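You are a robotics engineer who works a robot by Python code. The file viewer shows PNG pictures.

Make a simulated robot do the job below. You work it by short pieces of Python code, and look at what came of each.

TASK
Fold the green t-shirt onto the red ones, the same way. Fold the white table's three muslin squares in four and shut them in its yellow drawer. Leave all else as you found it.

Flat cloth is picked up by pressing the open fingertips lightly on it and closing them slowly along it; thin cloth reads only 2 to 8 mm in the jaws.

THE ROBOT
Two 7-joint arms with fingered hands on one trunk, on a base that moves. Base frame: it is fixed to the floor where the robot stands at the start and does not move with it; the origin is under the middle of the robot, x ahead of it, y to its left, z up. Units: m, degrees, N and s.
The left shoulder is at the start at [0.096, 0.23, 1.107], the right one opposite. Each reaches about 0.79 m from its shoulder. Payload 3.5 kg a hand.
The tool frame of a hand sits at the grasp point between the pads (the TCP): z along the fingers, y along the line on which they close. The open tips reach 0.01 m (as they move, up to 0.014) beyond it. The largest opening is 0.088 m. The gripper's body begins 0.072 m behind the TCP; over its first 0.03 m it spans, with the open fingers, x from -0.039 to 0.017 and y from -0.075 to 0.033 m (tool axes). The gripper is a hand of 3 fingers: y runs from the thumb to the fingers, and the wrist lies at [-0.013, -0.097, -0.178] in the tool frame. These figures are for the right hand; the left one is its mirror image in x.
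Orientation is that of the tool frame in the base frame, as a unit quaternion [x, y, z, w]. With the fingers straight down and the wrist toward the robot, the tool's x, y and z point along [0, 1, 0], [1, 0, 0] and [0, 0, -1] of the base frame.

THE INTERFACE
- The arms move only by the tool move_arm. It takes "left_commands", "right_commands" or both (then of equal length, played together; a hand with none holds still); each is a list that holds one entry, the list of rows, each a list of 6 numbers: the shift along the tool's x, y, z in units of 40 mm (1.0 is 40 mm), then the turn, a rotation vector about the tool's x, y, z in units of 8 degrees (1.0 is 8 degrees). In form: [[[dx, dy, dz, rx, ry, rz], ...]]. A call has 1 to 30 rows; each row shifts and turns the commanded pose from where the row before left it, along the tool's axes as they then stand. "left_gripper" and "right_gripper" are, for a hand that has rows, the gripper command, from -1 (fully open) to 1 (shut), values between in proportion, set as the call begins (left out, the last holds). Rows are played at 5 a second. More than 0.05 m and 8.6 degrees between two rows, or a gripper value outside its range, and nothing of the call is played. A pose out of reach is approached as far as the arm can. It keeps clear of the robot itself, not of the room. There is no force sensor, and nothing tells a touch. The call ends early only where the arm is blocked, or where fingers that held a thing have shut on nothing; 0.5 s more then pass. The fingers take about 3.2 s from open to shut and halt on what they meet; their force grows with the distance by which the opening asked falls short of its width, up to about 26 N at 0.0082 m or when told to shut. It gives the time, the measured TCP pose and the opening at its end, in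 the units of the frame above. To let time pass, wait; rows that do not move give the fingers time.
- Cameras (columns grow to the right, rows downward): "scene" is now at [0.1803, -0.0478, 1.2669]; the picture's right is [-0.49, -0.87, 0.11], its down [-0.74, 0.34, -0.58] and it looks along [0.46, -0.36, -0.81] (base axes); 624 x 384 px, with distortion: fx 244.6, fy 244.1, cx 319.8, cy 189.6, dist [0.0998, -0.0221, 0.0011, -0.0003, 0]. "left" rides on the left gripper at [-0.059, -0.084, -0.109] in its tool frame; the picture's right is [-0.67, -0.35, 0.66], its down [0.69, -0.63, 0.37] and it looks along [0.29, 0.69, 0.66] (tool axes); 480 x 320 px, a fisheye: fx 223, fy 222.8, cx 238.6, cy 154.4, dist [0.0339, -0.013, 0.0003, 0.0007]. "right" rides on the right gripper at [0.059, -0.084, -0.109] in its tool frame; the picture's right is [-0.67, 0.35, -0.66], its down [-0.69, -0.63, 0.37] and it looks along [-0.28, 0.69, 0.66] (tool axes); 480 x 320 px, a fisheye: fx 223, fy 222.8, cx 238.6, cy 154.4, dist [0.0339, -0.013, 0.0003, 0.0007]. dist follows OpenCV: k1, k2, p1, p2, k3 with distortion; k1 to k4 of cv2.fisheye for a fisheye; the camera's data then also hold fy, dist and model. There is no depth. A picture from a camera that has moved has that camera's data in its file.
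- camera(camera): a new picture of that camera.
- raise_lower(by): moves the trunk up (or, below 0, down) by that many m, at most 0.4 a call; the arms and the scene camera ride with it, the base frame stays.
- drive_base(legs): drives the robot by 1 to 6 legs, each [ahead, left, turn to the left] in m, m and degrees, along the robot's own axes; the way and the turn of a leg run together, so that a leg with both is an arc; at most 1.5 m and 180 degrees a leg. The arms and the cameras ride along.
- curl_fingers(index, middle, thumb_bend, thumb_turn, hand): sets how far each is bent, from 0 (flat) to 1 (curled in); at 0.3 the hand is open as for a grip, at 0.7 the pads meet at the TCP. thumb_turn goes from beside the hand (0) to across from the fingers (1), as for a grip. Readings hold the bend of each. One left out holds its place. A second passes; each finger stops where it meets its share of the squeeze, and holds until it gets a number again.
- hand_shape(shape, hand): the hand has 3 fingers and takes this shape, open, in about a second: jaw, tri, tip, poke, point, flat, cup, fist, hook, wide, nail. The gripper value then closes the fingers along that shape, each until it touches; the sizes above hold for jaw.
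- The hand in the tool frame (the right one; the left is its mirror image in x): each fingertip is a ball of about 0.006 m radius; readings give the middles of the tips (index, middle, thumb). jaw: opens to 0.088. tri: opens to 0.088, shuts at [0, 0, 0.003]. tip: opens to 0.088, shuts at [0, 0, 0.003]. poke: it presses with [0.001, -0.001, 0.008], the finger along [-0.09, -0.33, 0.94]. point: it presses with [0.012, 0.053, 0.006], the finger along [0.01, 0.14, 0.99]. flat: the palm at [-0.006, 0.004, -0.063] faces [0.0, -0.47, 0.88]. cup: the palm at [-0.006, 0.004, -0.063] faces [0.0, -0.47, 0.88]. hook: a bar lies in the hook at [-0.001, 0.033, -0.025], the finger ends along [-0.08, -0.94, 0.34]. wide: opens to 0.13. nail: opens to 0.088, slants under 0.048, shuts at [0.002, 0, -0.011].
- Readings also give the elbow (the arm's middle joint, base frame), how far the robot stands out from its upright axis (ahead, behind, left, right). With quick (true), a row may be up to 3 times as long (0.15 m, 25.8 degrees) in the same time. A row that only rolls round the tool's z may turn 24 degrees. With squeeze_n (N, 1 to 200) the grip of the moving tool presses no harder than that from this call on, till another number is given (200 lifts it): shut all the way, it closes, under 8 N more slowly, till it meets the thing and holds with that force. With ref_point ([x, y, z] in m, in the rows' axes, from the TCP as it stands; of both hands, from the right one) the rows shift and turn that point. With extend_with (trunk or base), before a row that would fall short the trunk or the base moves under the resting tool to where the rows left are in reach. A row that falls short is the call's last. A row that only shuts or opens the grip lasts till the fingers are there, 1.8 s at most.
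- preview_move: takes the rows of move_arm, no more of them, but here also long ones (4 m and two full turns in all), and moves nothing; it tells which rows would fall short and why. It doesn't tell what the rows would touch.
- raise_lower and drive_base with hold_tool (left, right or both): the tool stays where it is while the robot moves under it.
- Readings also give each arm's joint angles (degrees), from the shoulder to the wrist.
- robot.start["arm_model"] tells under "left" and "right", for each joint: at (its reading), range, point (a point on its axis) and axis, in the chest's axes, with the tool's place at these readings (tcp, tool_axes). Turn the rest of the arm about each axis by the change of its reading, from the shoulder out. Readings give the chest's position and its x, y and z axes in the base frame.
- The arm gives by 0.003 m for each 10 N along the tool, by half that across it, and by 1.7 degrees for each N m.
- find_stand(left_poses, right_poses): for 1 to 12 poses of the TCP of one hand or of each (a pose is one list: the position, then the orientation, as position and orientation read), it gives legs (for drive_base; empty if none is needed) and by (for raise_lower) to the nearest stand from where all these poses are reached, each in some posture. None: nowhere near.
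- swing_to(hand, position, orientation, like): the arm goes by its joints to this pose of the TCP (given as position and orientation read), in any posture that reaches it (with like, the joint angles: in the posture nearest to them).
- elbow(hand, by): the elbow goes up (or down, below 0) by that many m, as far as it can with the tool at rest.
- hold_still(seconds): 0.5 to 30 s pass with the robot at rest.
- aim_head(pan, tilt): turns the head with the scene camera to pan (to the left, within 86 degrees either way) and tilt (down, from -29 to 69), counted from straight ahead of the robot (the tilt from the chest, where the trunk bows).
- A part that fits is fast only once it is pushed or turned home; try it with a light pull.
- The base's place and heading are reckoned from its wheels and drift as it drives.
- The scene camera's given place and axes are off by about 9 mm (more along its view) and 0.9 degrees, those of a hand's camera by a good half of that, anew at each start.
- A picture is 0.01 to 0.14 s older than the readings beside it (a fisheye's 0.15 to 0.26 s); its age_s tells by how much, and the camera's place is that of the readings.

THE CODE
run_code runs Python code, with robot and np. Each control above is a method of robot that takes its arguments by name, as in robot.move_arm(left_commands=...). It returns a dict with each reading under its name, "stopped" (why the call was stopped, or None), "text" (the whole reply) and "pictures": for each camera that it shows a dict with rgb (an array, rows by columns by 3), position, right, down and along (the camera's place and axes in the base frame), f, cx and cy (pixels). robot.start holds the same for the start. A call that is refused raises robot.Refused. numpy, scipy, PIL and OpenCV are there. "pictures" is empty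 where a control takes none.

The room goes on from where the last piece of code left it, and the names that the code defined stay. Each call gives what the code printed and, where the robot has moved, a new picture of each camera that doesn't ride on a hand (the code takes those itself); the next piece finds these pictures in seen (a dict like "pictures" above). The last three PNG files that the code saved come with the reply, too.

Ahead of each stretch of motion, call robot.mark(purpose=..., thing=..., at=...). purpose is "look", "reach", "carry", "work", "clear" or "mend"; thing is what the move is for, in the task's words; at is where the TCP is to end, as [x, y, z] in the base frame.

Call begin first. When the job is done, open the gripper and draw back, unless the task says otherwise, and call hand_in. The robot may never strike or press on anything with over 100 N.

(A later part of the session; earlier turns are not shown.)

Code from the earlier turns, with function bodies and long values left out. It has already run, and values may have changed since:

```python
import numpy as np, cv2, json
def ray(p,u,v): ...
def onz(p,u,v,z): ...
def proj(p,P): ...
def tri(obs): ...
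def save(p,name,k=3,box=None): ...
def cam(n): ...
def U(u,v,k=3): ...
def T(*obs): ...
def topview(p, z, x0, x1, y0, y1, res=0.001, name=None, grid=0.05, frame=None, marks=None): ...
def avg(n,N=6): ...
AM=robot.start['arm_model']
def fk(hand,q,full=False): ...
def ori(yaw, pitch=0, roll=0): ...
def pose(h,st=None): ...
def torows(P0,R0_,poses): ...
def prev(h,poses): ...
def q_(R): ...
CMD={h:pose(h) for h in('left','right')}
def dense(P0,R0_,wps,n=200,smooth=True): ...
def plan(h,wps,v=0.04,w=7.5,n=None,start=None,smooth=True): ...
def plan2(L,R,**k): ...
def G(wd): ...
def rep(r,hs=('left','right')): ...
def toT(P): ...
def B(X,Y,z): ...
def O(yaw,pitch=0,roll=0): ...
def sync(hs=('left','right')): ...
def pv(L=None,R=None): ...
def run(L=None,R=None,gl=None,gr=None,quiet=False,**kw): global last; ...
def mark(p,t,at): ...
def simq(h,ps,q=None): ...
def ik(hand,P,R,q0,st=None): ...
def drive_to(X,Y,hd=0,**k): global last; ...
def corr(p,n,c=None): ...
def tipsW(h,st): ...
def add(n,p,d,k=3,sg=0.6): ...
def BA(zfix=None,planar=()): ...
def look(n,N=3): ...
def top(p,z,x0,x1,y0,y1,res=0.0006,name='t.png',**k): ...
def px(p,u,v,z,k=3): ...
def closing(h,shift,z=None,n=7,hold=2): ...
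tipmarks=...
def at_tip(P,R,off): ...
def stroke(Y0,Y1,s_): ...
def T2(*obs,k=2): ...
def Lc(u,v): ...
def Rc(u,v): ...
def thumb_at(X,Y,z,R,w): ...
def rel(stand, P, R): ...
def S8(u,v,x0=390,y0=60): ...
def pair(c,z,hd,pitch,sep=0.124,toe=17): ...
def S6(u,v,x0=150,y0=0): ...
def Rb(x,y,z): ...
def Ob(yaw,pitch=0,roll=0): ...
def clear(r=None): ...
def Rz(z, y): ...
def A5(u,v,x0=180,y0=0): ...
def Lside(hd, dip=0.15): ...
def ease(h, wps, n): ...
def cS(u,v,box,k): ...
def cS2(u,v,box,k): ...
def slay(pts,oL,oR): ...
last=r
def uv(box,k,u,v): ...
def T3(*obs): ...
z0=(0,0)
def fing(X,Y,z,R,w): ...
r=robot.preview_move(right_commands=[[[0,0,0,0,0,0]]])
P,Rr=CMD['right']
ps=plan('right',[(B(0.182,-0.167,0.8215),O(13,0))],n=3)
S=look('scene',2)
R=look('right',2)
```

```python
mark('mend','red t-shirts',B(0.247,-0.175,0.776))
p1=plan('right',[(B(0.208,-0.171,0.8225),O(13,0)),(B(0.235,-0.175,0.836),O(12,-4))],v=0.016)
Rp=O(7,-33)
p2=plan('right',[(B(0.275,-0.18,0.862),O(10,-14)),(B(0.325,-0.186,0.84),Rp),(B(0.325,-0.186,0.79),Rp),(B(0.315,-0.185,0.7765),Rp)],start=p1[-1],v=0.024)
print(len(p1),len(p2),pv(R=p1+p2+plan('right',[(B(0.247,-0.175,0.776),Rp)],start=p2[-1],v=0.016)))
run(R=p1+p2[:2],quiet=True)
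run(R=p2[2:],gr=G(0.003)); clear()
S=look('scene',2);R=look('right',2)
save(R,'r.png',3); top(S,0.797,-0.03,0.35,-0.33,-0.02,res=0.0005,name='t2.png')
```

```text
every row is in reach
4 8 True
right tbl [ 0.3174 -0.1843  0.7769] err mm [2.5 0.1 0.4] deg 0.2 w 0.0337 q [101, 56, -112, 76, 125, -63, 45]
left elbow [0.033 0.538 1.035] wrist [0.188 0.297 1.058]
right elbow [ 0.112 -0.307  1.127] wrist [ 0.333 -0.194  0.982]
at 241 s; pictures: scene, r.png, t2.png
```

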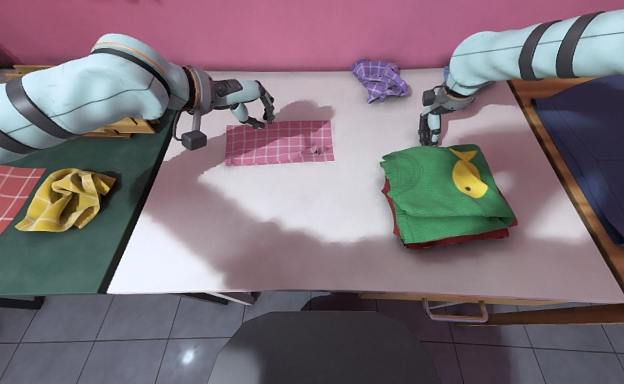

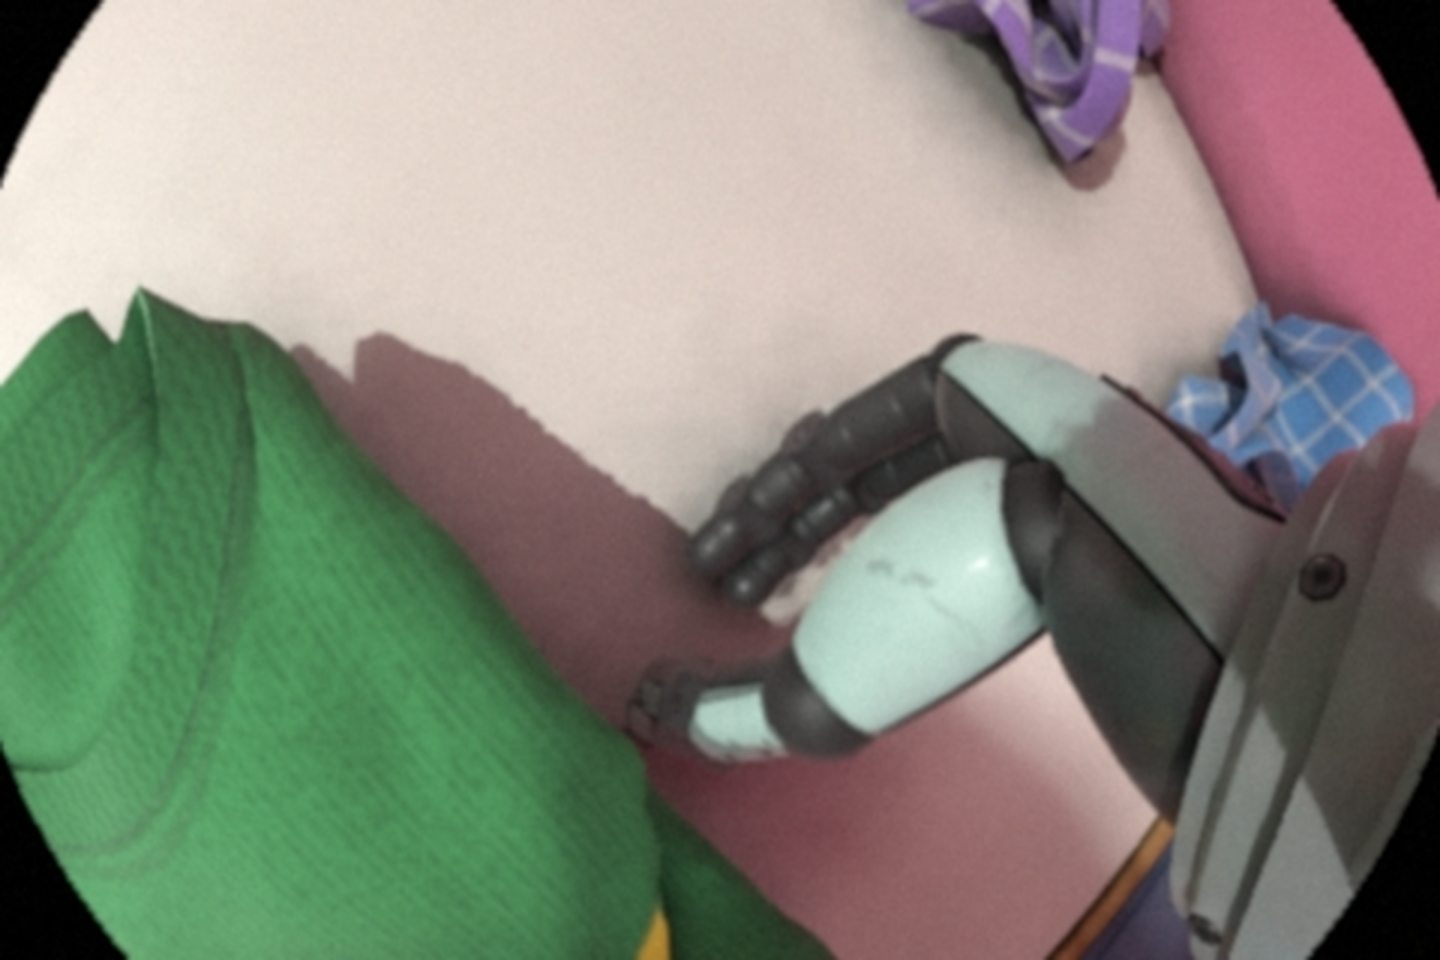

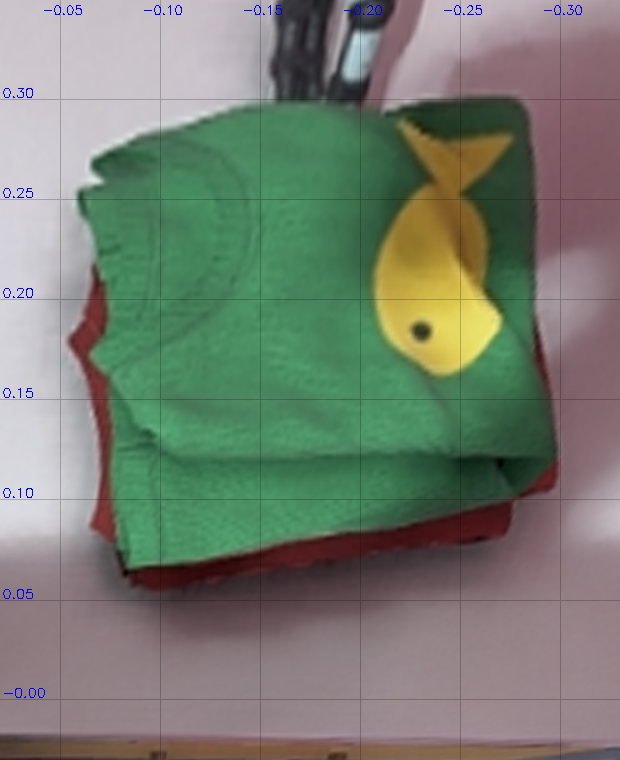

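```python
S=look('scene');R=look('right');L=look('left')
r=robot.preview_move(right_commands=[[[0,0,0,0,0,0]]]); print([toT(x).round(3) for x in r['right fingertips at the last pose, as now bent (base frame)']])
save(R,'r.png',3); top(S,0.82,-0.03,0.35,-0.33,-0.02,res=0.0005,name='t2.png'); save(S,'s.png',6,box=(350,100,550,270))
bS=(350,100)
for z in (0.80,0.815,0.83): print(z,px(R,400,495,z),px(R,560,690,z),px(R,645,770,z),px(R,790,915,z))
```

```text
[array([ 0.319, -0.18 ,  0.77 ]), array([ 0.322, -0.194,  0.769]), array([ 0.304, -0.187,  0.78 ])]
0.8 [ 0.2826 -0.125   0.8   ] [ 0.2804 -0.1689  0.8   ] [ 0.2806 -0.1927  0.8   ] [ 0.2768 -0.2492  0.8   ]
0.815 [ 0.2846 -0.1252  0.815 ] [ 0.2826 -0.1633  0.815 ] [ 0.2828 -0.1839  0.815 ] [ 0.2795 -0.2331  0.815 ]
0.83 [ 0.2865 -0.1254  0.83  ] [ 0.2849 -0.1577  0.83  ] [ 0.2851 -0.1752  0.83  ] [ 0.2822 -0.2169  0.83  ]
at 241 s; pictures: scene, r.png, t2.png, s.png
```

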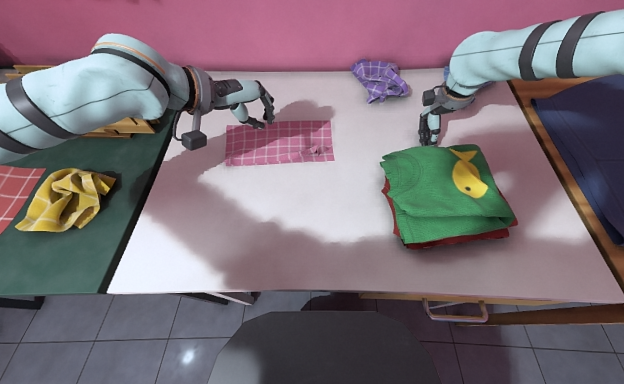

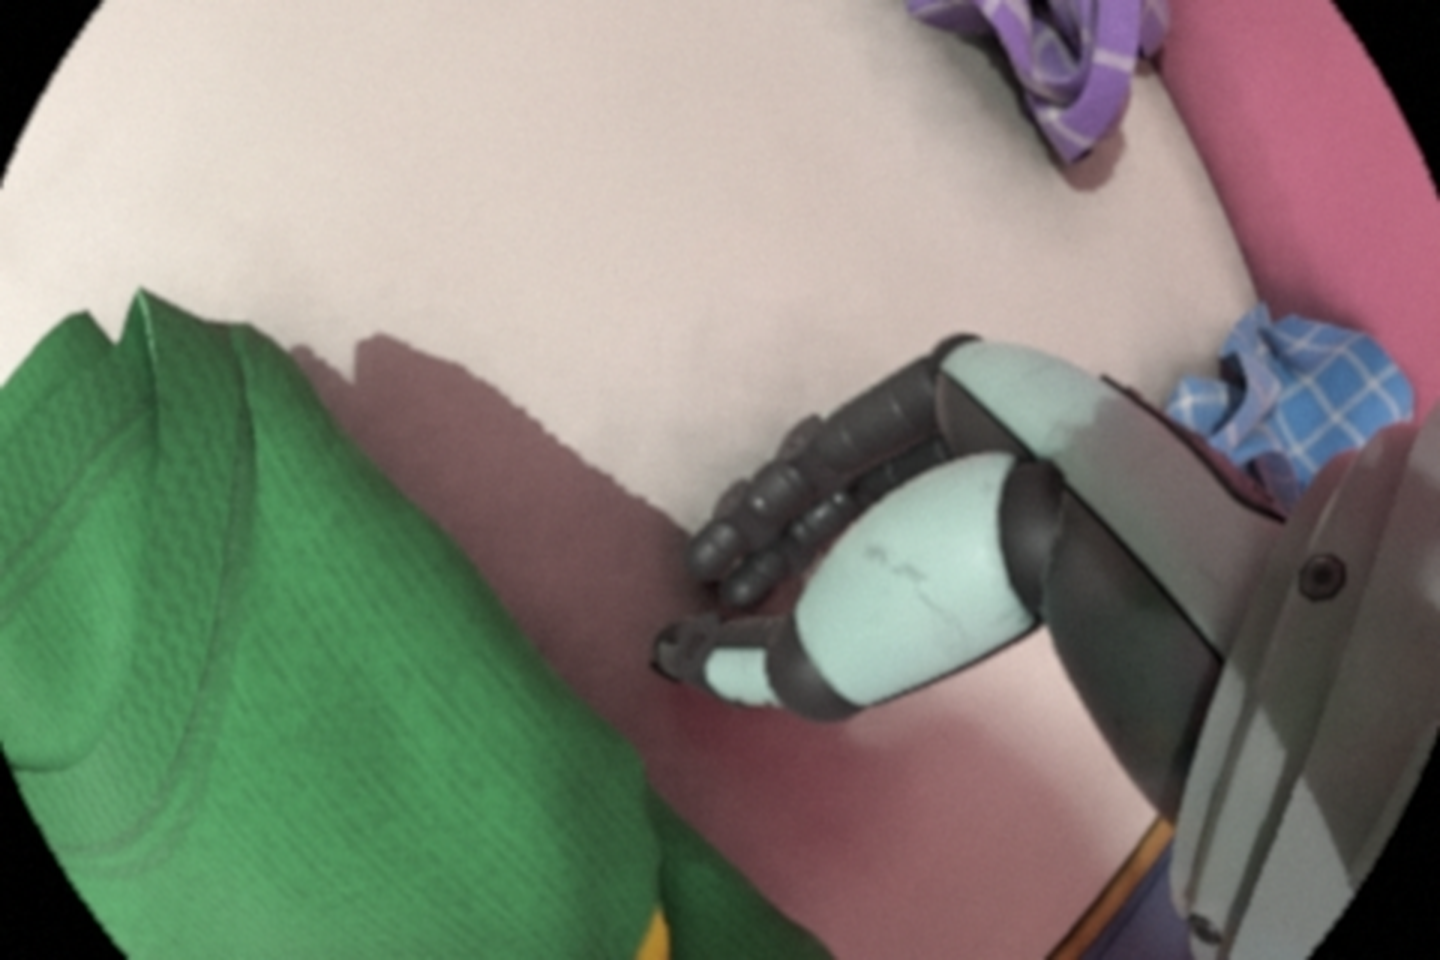

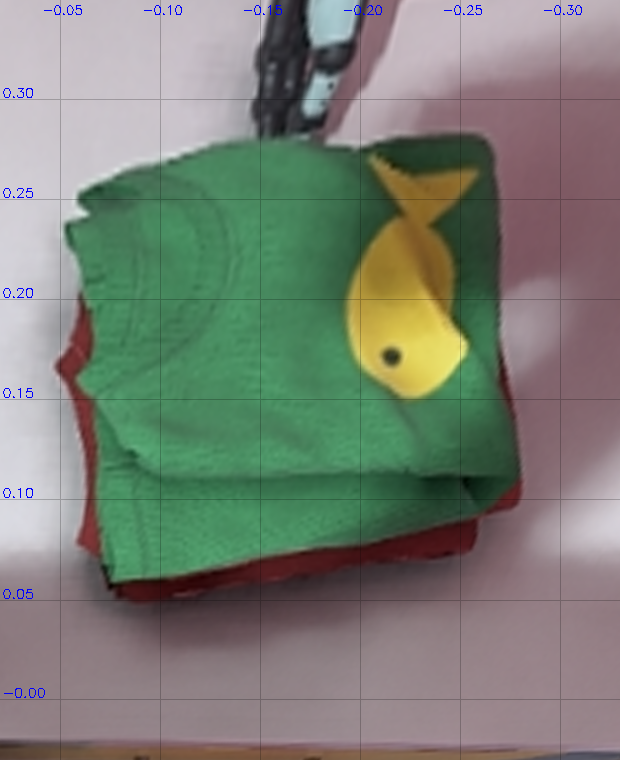

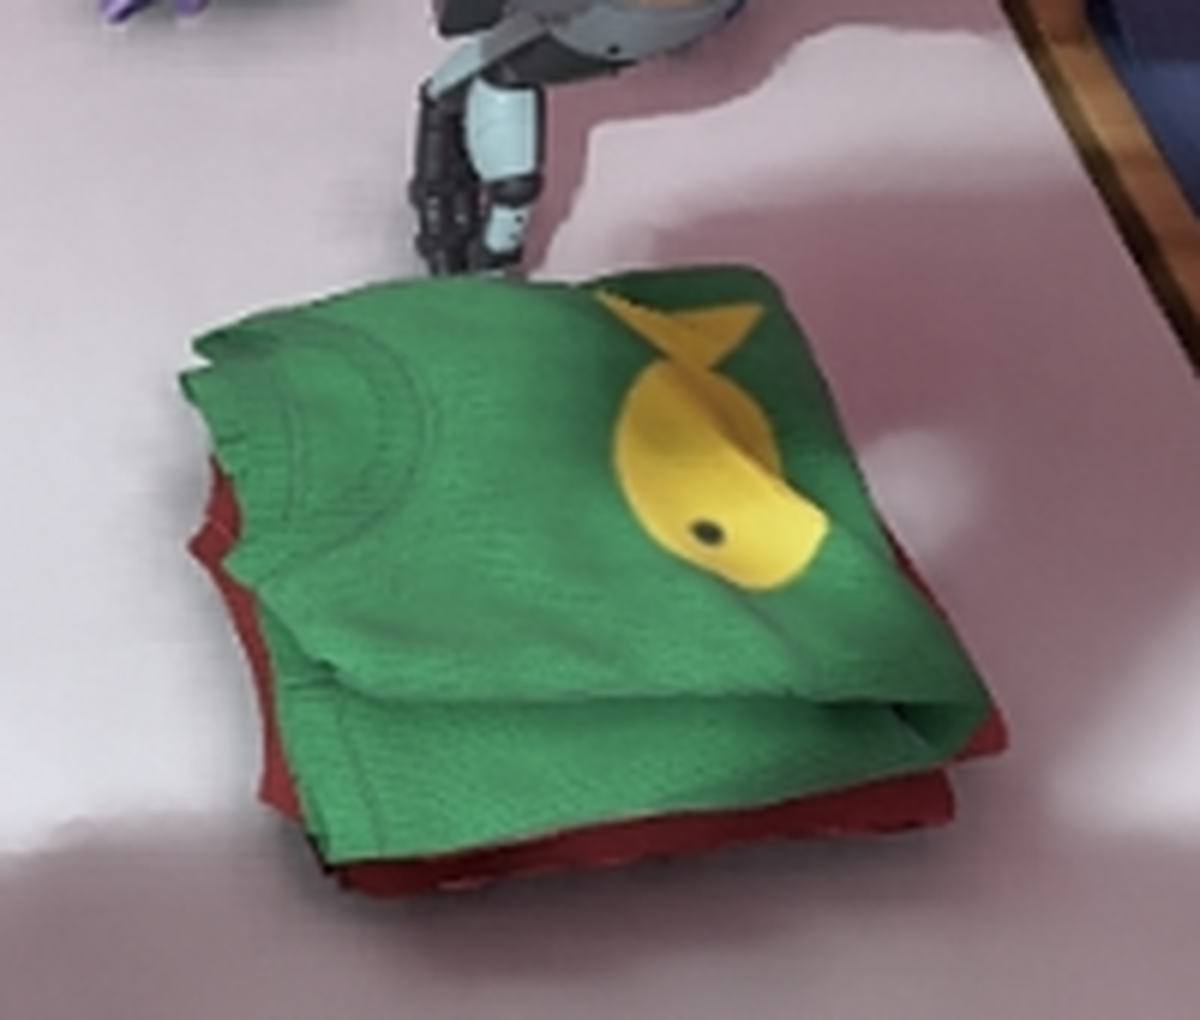

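```python
save(L,'l.png',3)
for yaw,pit in ((-30,40),(-40,45),(-50,45),(-60,45)):
    Rl=O(yaw,pit); a=np.radians(yaw); d=np.array([np.cos(a),np.sin(a)])
    c=np.array([0.125,-0.13])
    ps=plan('left',[(B(0.14,0.04,0.89),O(-50,30)),(B(*(c-0.06*d),0.845),Rl),(B(*c,0.828),Rl),(B(c[0]-0.045,c[1],0.828),Rl)],v=0.04)
    print(yaw,pit,len(ps)); pv(L=ps); simq('left',ps)
print(AM['left']['range'])
```

```text
-30 40 12
every row is in reach
left [ 38.  -4. -78. 109. -16. -92.  88.] 0.0 [ 0.69 -0.02  0.81]
-40 45 12
every row is in reach
left [ 38.   3. -77. 112. -22. -74.  82.] 0.0 [0.71 0.02 0.81]
-50 45 12
every row is in reach
left [ 38.   8. -73. 114. -17. -60.  71.] 0.0 [0.72 0.04 0.81]
-60 45 11
every row is in reach
left [ 40.  11. -69. 115.  -7. -47.  59.] 0.0 [0.74 0.05 0.81]
[[-66.0, 170.0], [-23.0, 147.0], [-147.0, 147.0], [2.0, 144.0], [-164.0, 164.0], [-164.0, 164.0], [-172.0, 172.0]]
at 241 s; pictures: scene, l.png
```

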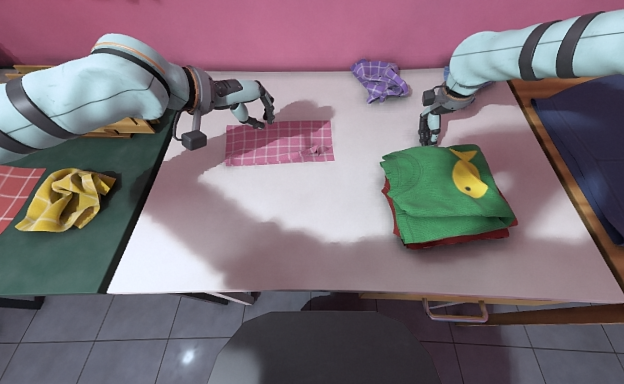

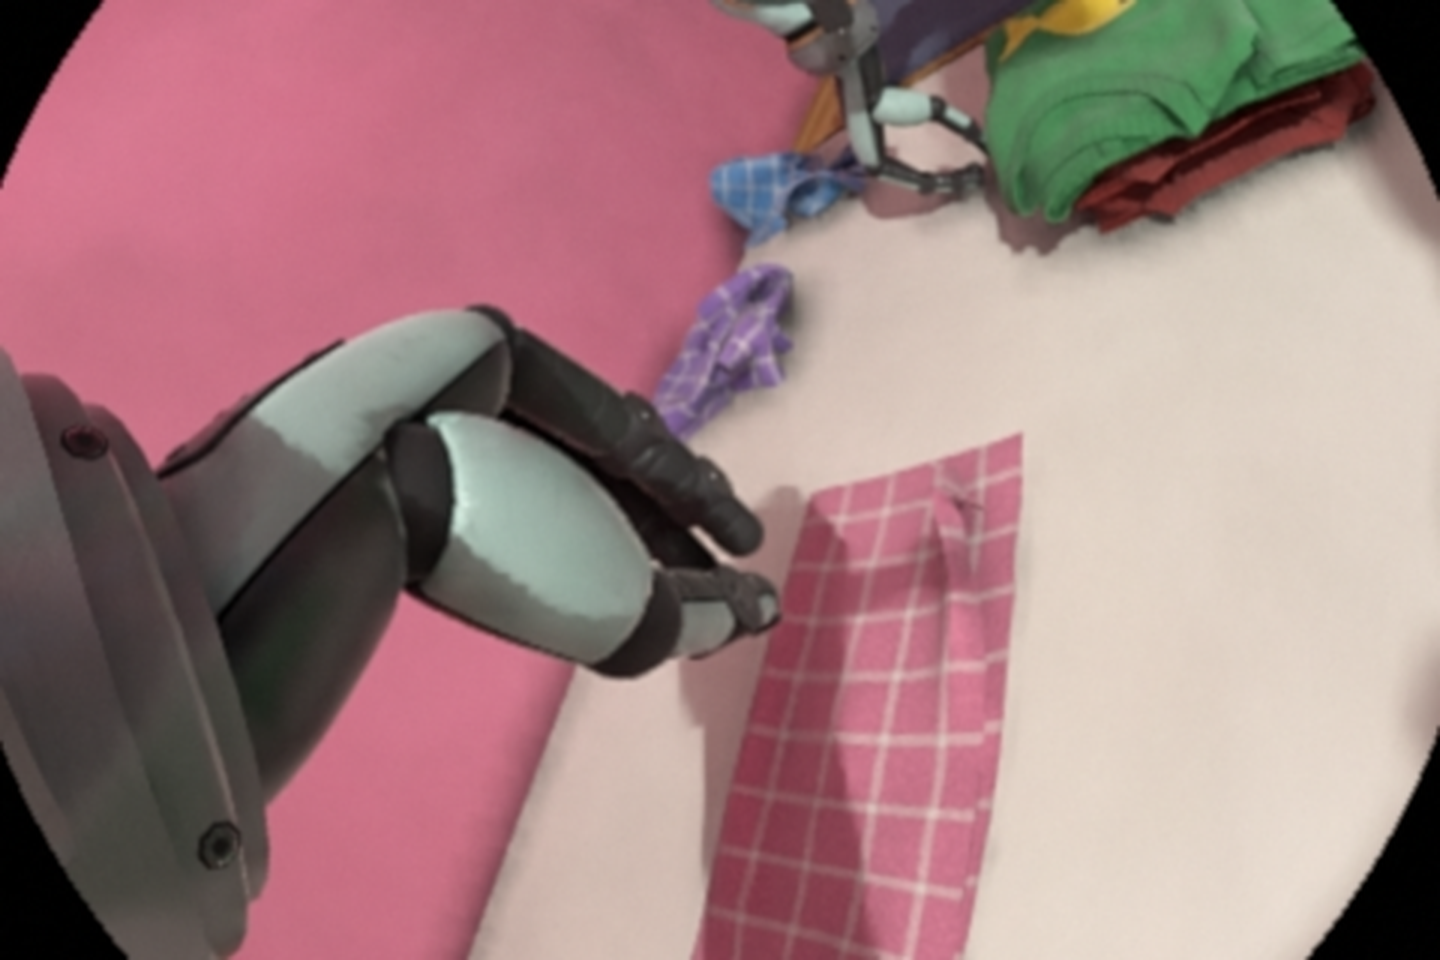

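```python
mark('mend','green t-shirt',B(0.125,-0.13,0.828))
Rl=O(-45,40)
ps=plan('left',[(B(0.15,0.05,0.895),O(-50,28)),(B(0.088,-0.088,0.856),Rl)],v=0.04)
run(L=ps,gl=G(0.038)); clear()
S=look('scene');L=look('left')
save(L,'l.png',3); save(S,'s.png',6,box=(330,100,530,270)); print(tipmarks('left'))
```

```text
left tbl [ 0.0887 -0.0885  0.8546] err mm [ 0.6 -0.7 -1.4] deg 0.2 w 0.0385 q [43, 12, -72, 125, -3, -79, 75]
left elbow [-0.007  0.319  0.822] wrist [-0.038  0.055  0.93 ]
right elbow [ 0.111 -0.31   1.126] wrist [ 0.331 -0.196  0.98 ]
[array([ 0.10116176, -0.107481  ,  0.86718169]), array([ 0.11078377, -0.0964625 ,  0.86837322]), array([ 0.07603369, -0.07609704,  0.83593482])]
at 244 s; pictures: scene, l.png, s.png
```

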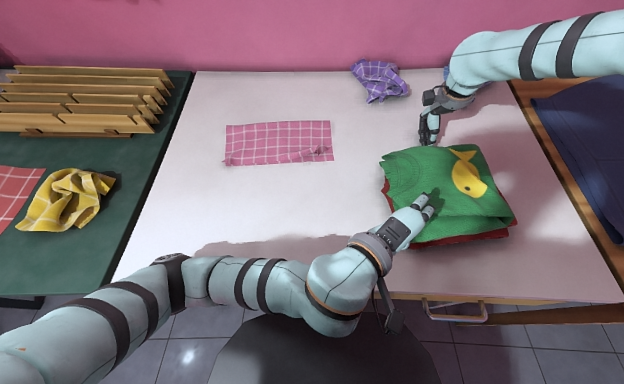

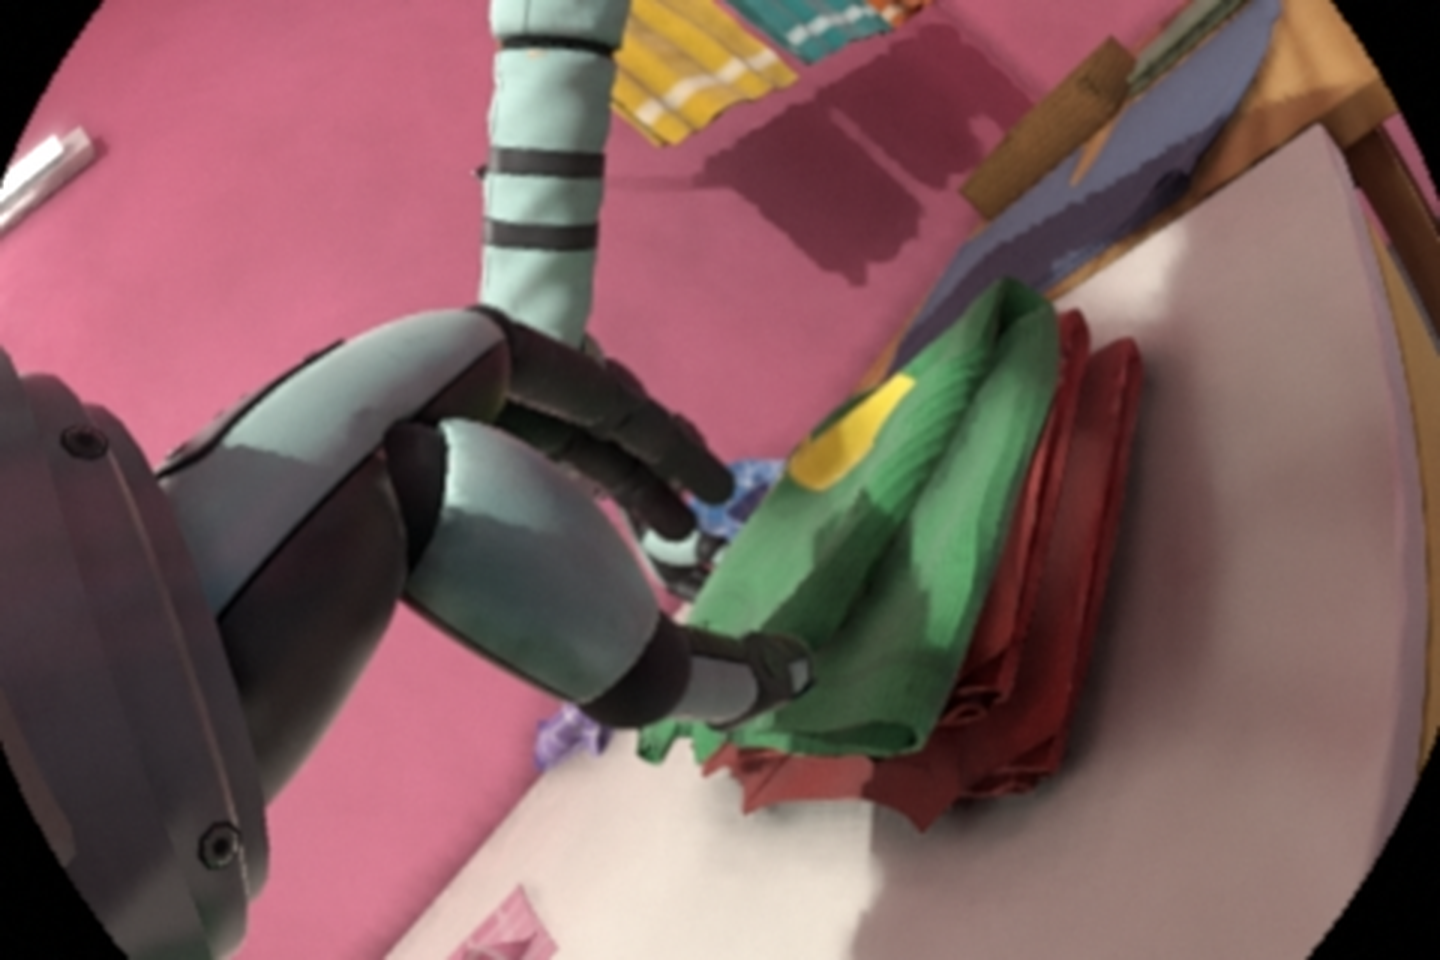

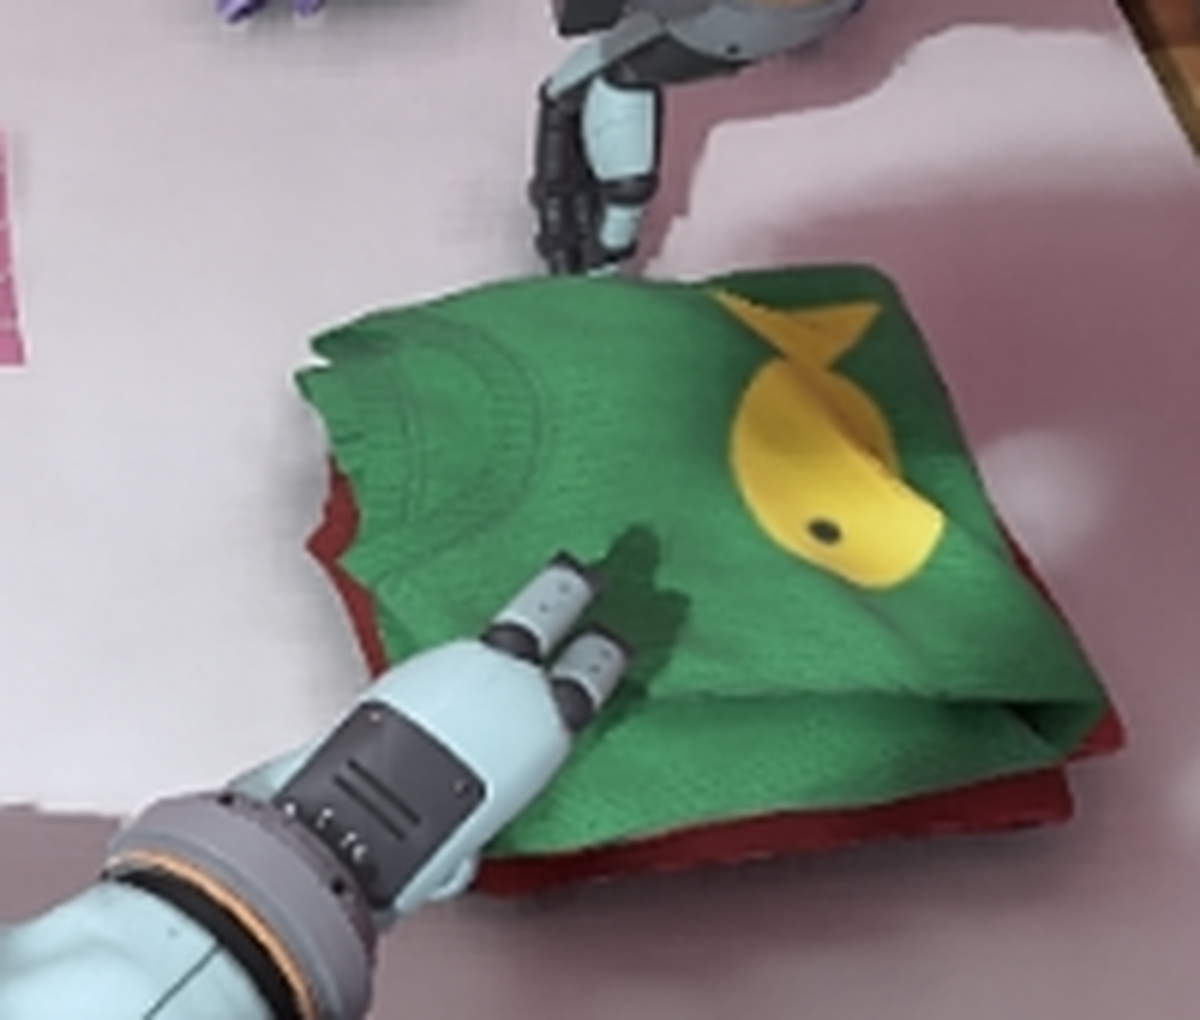

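```python
bS=(330,100)
for z in (0.805,0.812,0.82,0.828,0.836):
    print(z,'L crease',px(L,832,635,z),px(L,900,522,z),'L top',px(L,800,590,z),'L lowedge',px(L,965,640,z),'S',toT(onz(S,*uv(bS,6,650,701),z)).round(4),toT(onz(S,*uv(bS,6,600,845),z)).round(4))
print('lower corner',T3((L,z0,3,922,745),(S,bS,6,450,862)))
print('red NR',T3((L,z0,3,1078,310),(S,bS,6,1125,748)))
print('green NR',T3((L,z0,3,1008,280),(S,bS,6,1105,700)))
save(L,'l.png',8,box=(220,130,350,270))
```

```text
0.805 L crease [ 0.1384 -0.115   0.805 ] [ 0.1416 -0.1671  0.805 ] L top [ 0.1926 -0.1446  0.805 ] L lowedge [ 0.0701 -0.1054  0.805 ] S [ 0.117  -0.1543  0.805 ] [ 0.069  -0.1282  0.805 ]
0.812 L crease [ 0.1217 -0.1075  0.812 ] [ 0.1246 -0.1548  0.812 ] L top [ 0.171  -0.1344  0.812 ] L lowedge [ 0.0596 -0.0987  0.812 ] S [ 0.1141 -0.1509  0.812 ] [ 0.0668 -0.1252  0.812 ]
0.82 L crease [ 0.1027 -0.0989  0.82  ] [ 0.1052 -0.1409  0.82  ] L top [ 0.1463 -0.1228  0.82  ] L lowedge [ 0.0476 -0.0912  0.82  ] S [ 0.1108 -0.147   0.82  ] [ 0.0643 -0.1218  0.82  ]
0.828 L crease [ 0.0836 -0.0903  0.828 ] [ 0.0858 -0.1269  0.828 ] L top [ 0.1217 -0.1111  0.828 ] L lowedge [ 0.0356 -0.0836  0.828 ] S [ 0.1074 -0.1431  0.828 ] [ 0.0618 -0.1184  0.828 ]
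0.836 L crease [ 0.0645 -0.0818  0.836 ] [ 0.0664 -0.113   0.836 ] L top [ 0.097  -0.0995  0.836 ] L lowedge [ 0.0236 -0.076   0.836 ] S [ 0.1041 -0.1392  0.836 ] [ 0.0593 -0.1149  0.836 ]
lower corner (array([ 0.0627, -0.0788,  0.8072]), array([0.0025, 0.0025]))
red NR (array([ 0.1072, -0.2977,  0.7952]), array([0.001, 0.001]))
green NR (array([ 0.1078, -0.2701,  0.8311]), array([0.0003, 0.0003]))
at 244 s; pictures: l.png
```

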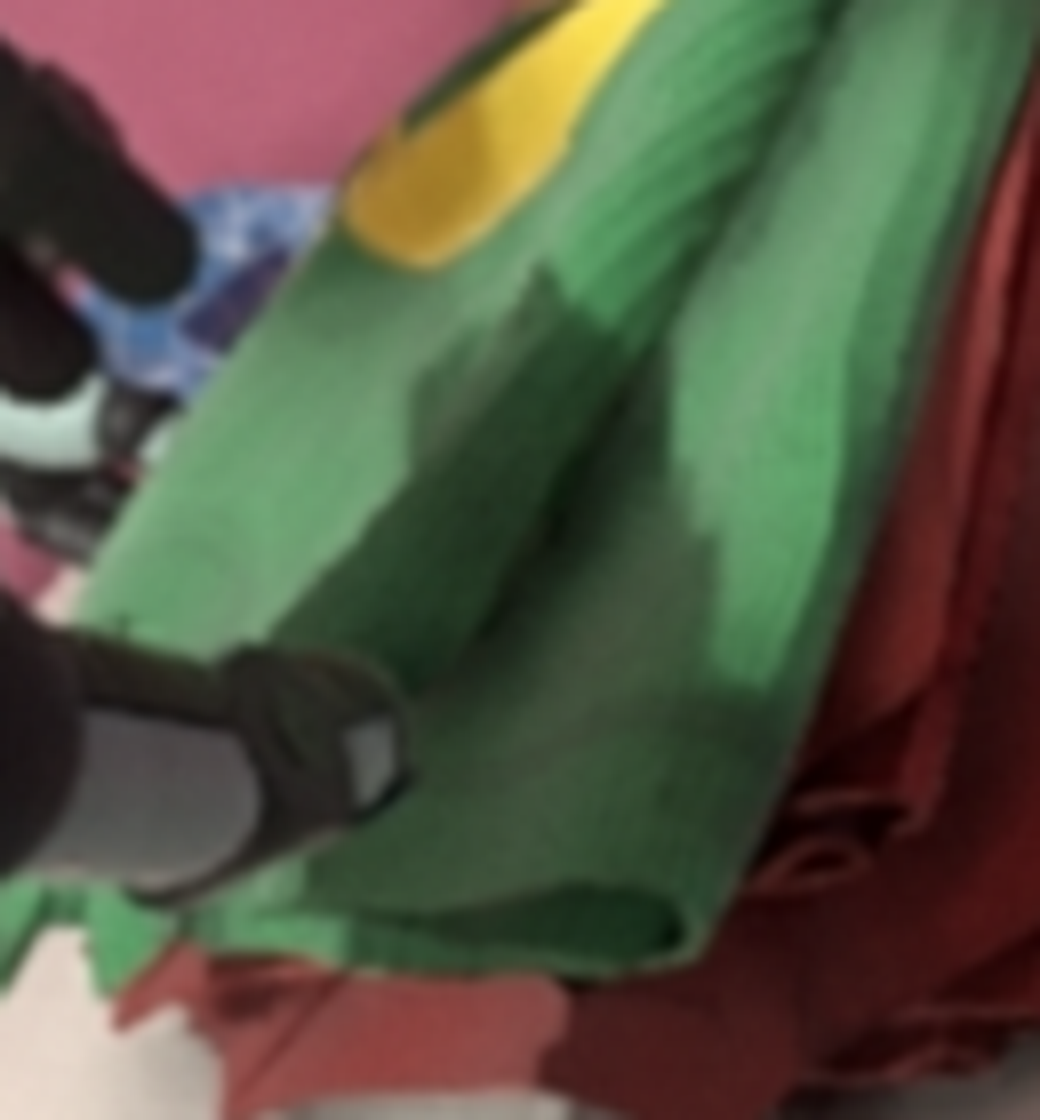

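```python
r=robot.elbow(hand='left',by=0.12); last=r; print(r['stopped']); clear()
Rl=O(-42,45)
ps=plan('left',[thumb_at(0.096,-0.102,0.8225,Rl,0.038),thumb_at(0.107,-0.112,0.8185,Rl,0.038)],v=0.016)
n=6
cl=[thumb_at(0.107+0.02*min(1,i/4),-0.112-0.016*min(1,i/4),0.8185+0.002*max(0,i-3)/3,Rl,0.038-0.032*i/n) for i in range(1,n+1)]
if pv(L=ps+cl):
    run(L=ps,quiet=True)
    run(L=cl+[cl[-1]]*2,gl=1); clear()
S=look('scene',2);L=look('left',2)
save(L,'l.png',3); save(S,'s.png',6,box=(330,100,530,270)); print(tipmarks('left'))
```

```text
None
left elbow [0.109 0.301 0.944] wrist [-0.039  0.055  0.93 ]
right elbow [ 0.112 -0.31   1.126] wrist [ 0.331 -0.196  0.979]
every row is in reach
left tbl [ 0.1313 -0.1322  0.8267] err mm [ 0.4 -1.  -1.6] deg 0.2 w 0.0 q [77, 10, -95, 109, 0, -90, 123]
left elbow [0.106 0.267 0.941] wrist [-0.007  0.009  0.885]
right elbow [ 0.112 -0.31   1.126] wrist [ 0.331 -0.196  0.98 ]
[array([ 0.1323992 , -0.14014239,  0.8266324 ]), array([ 0.14192492, -0.12799474,  0.82630787]), array([ 0.12715767, -0.12825103,  0.81601017])]
at 249 s; pictures: scene, l.png, s.png
```

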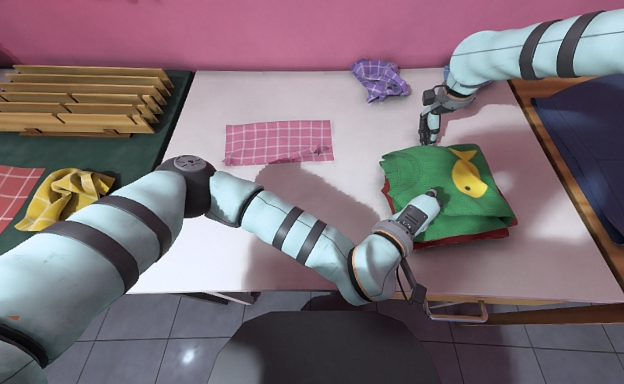

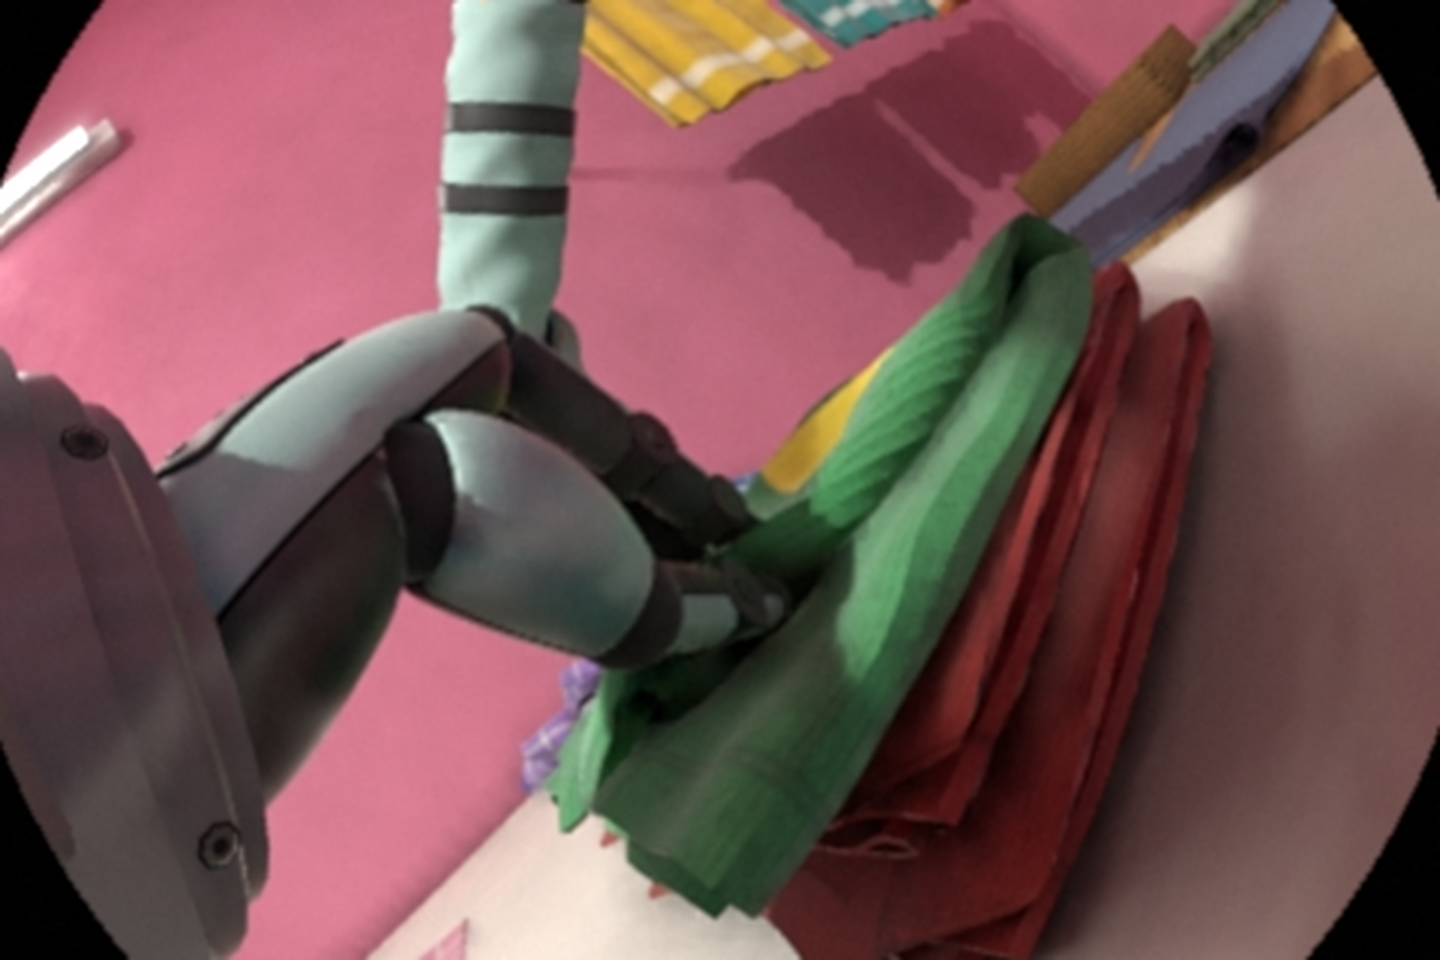

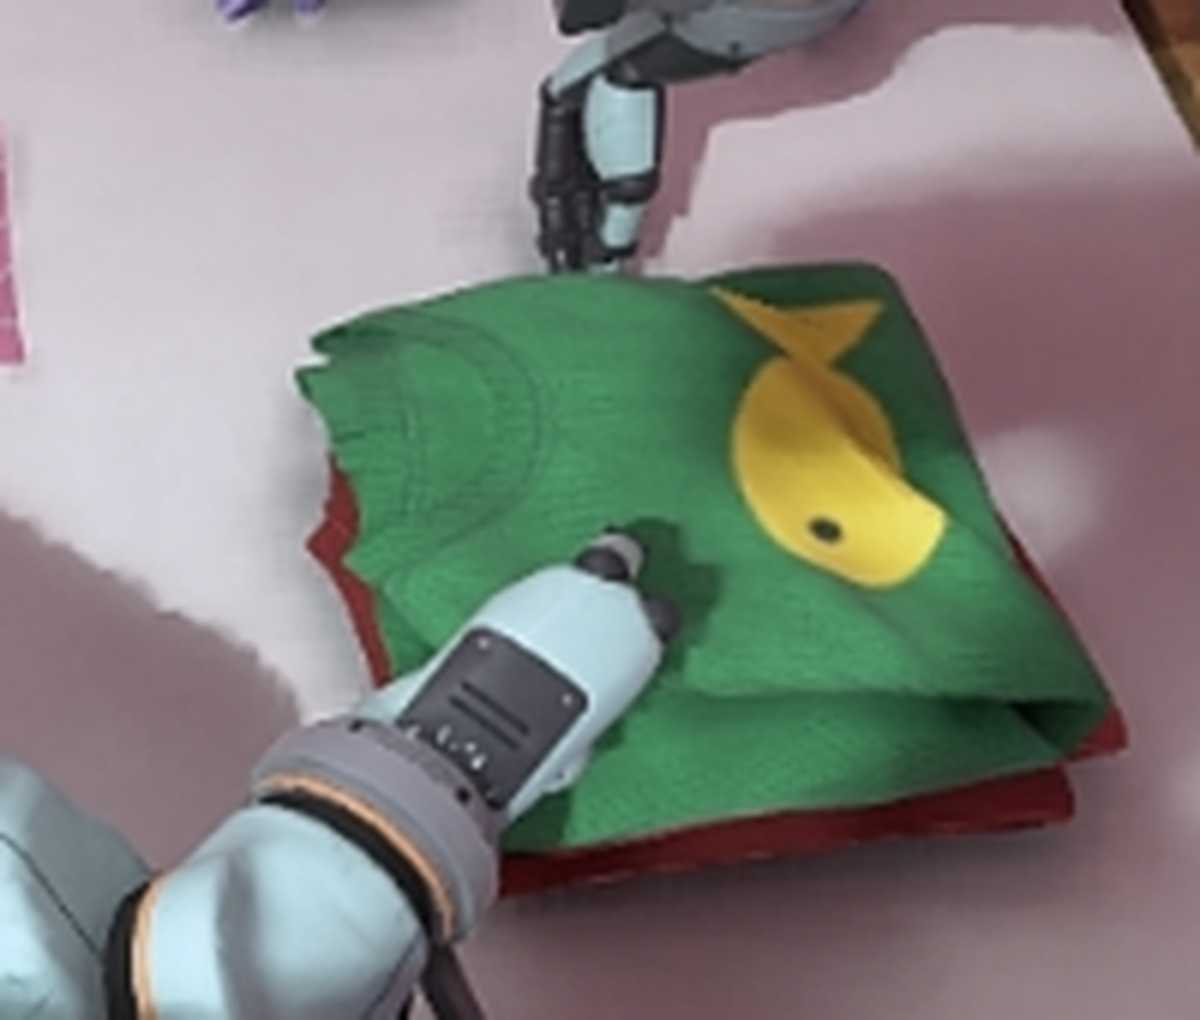

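```python
P,_=CMD['left'];t=toT(P)
ps=plan('left',[(B(t[0]-0.008,t[1],0.838),Rl),(B(t[0]-0.045,t[1]-0.002,0.837),O(-44,43))],n=5)
if pv(L=ps): run(L=ps); clear()
S=look('scene',2);L=look('left',2);R=look('right',2)
save(L,'l.png',3); top(S,0.82,-0.03,0.35,-0.33,-0.02,res=0.0005,name='t2.png');save(R,'r.png',3)
```

```text
every row is in reach
left tbl [ 0.0864 -0.1343  0.8355] err mm [ 0.4 -1.2 -1.5] deg 0.2 w 0.0 q [74, 8, -94, 114, 4, -96, 119]
left elbow [0.096 0.258 0.929] wrist [-0.045  0.009  0.902]
right elbow [ 0.112 -0.31   1.127] wrist [ 0.331 -0.197  0.98 ]
at 250 s; pictures: scene, l.png, t2.png, r.png
```

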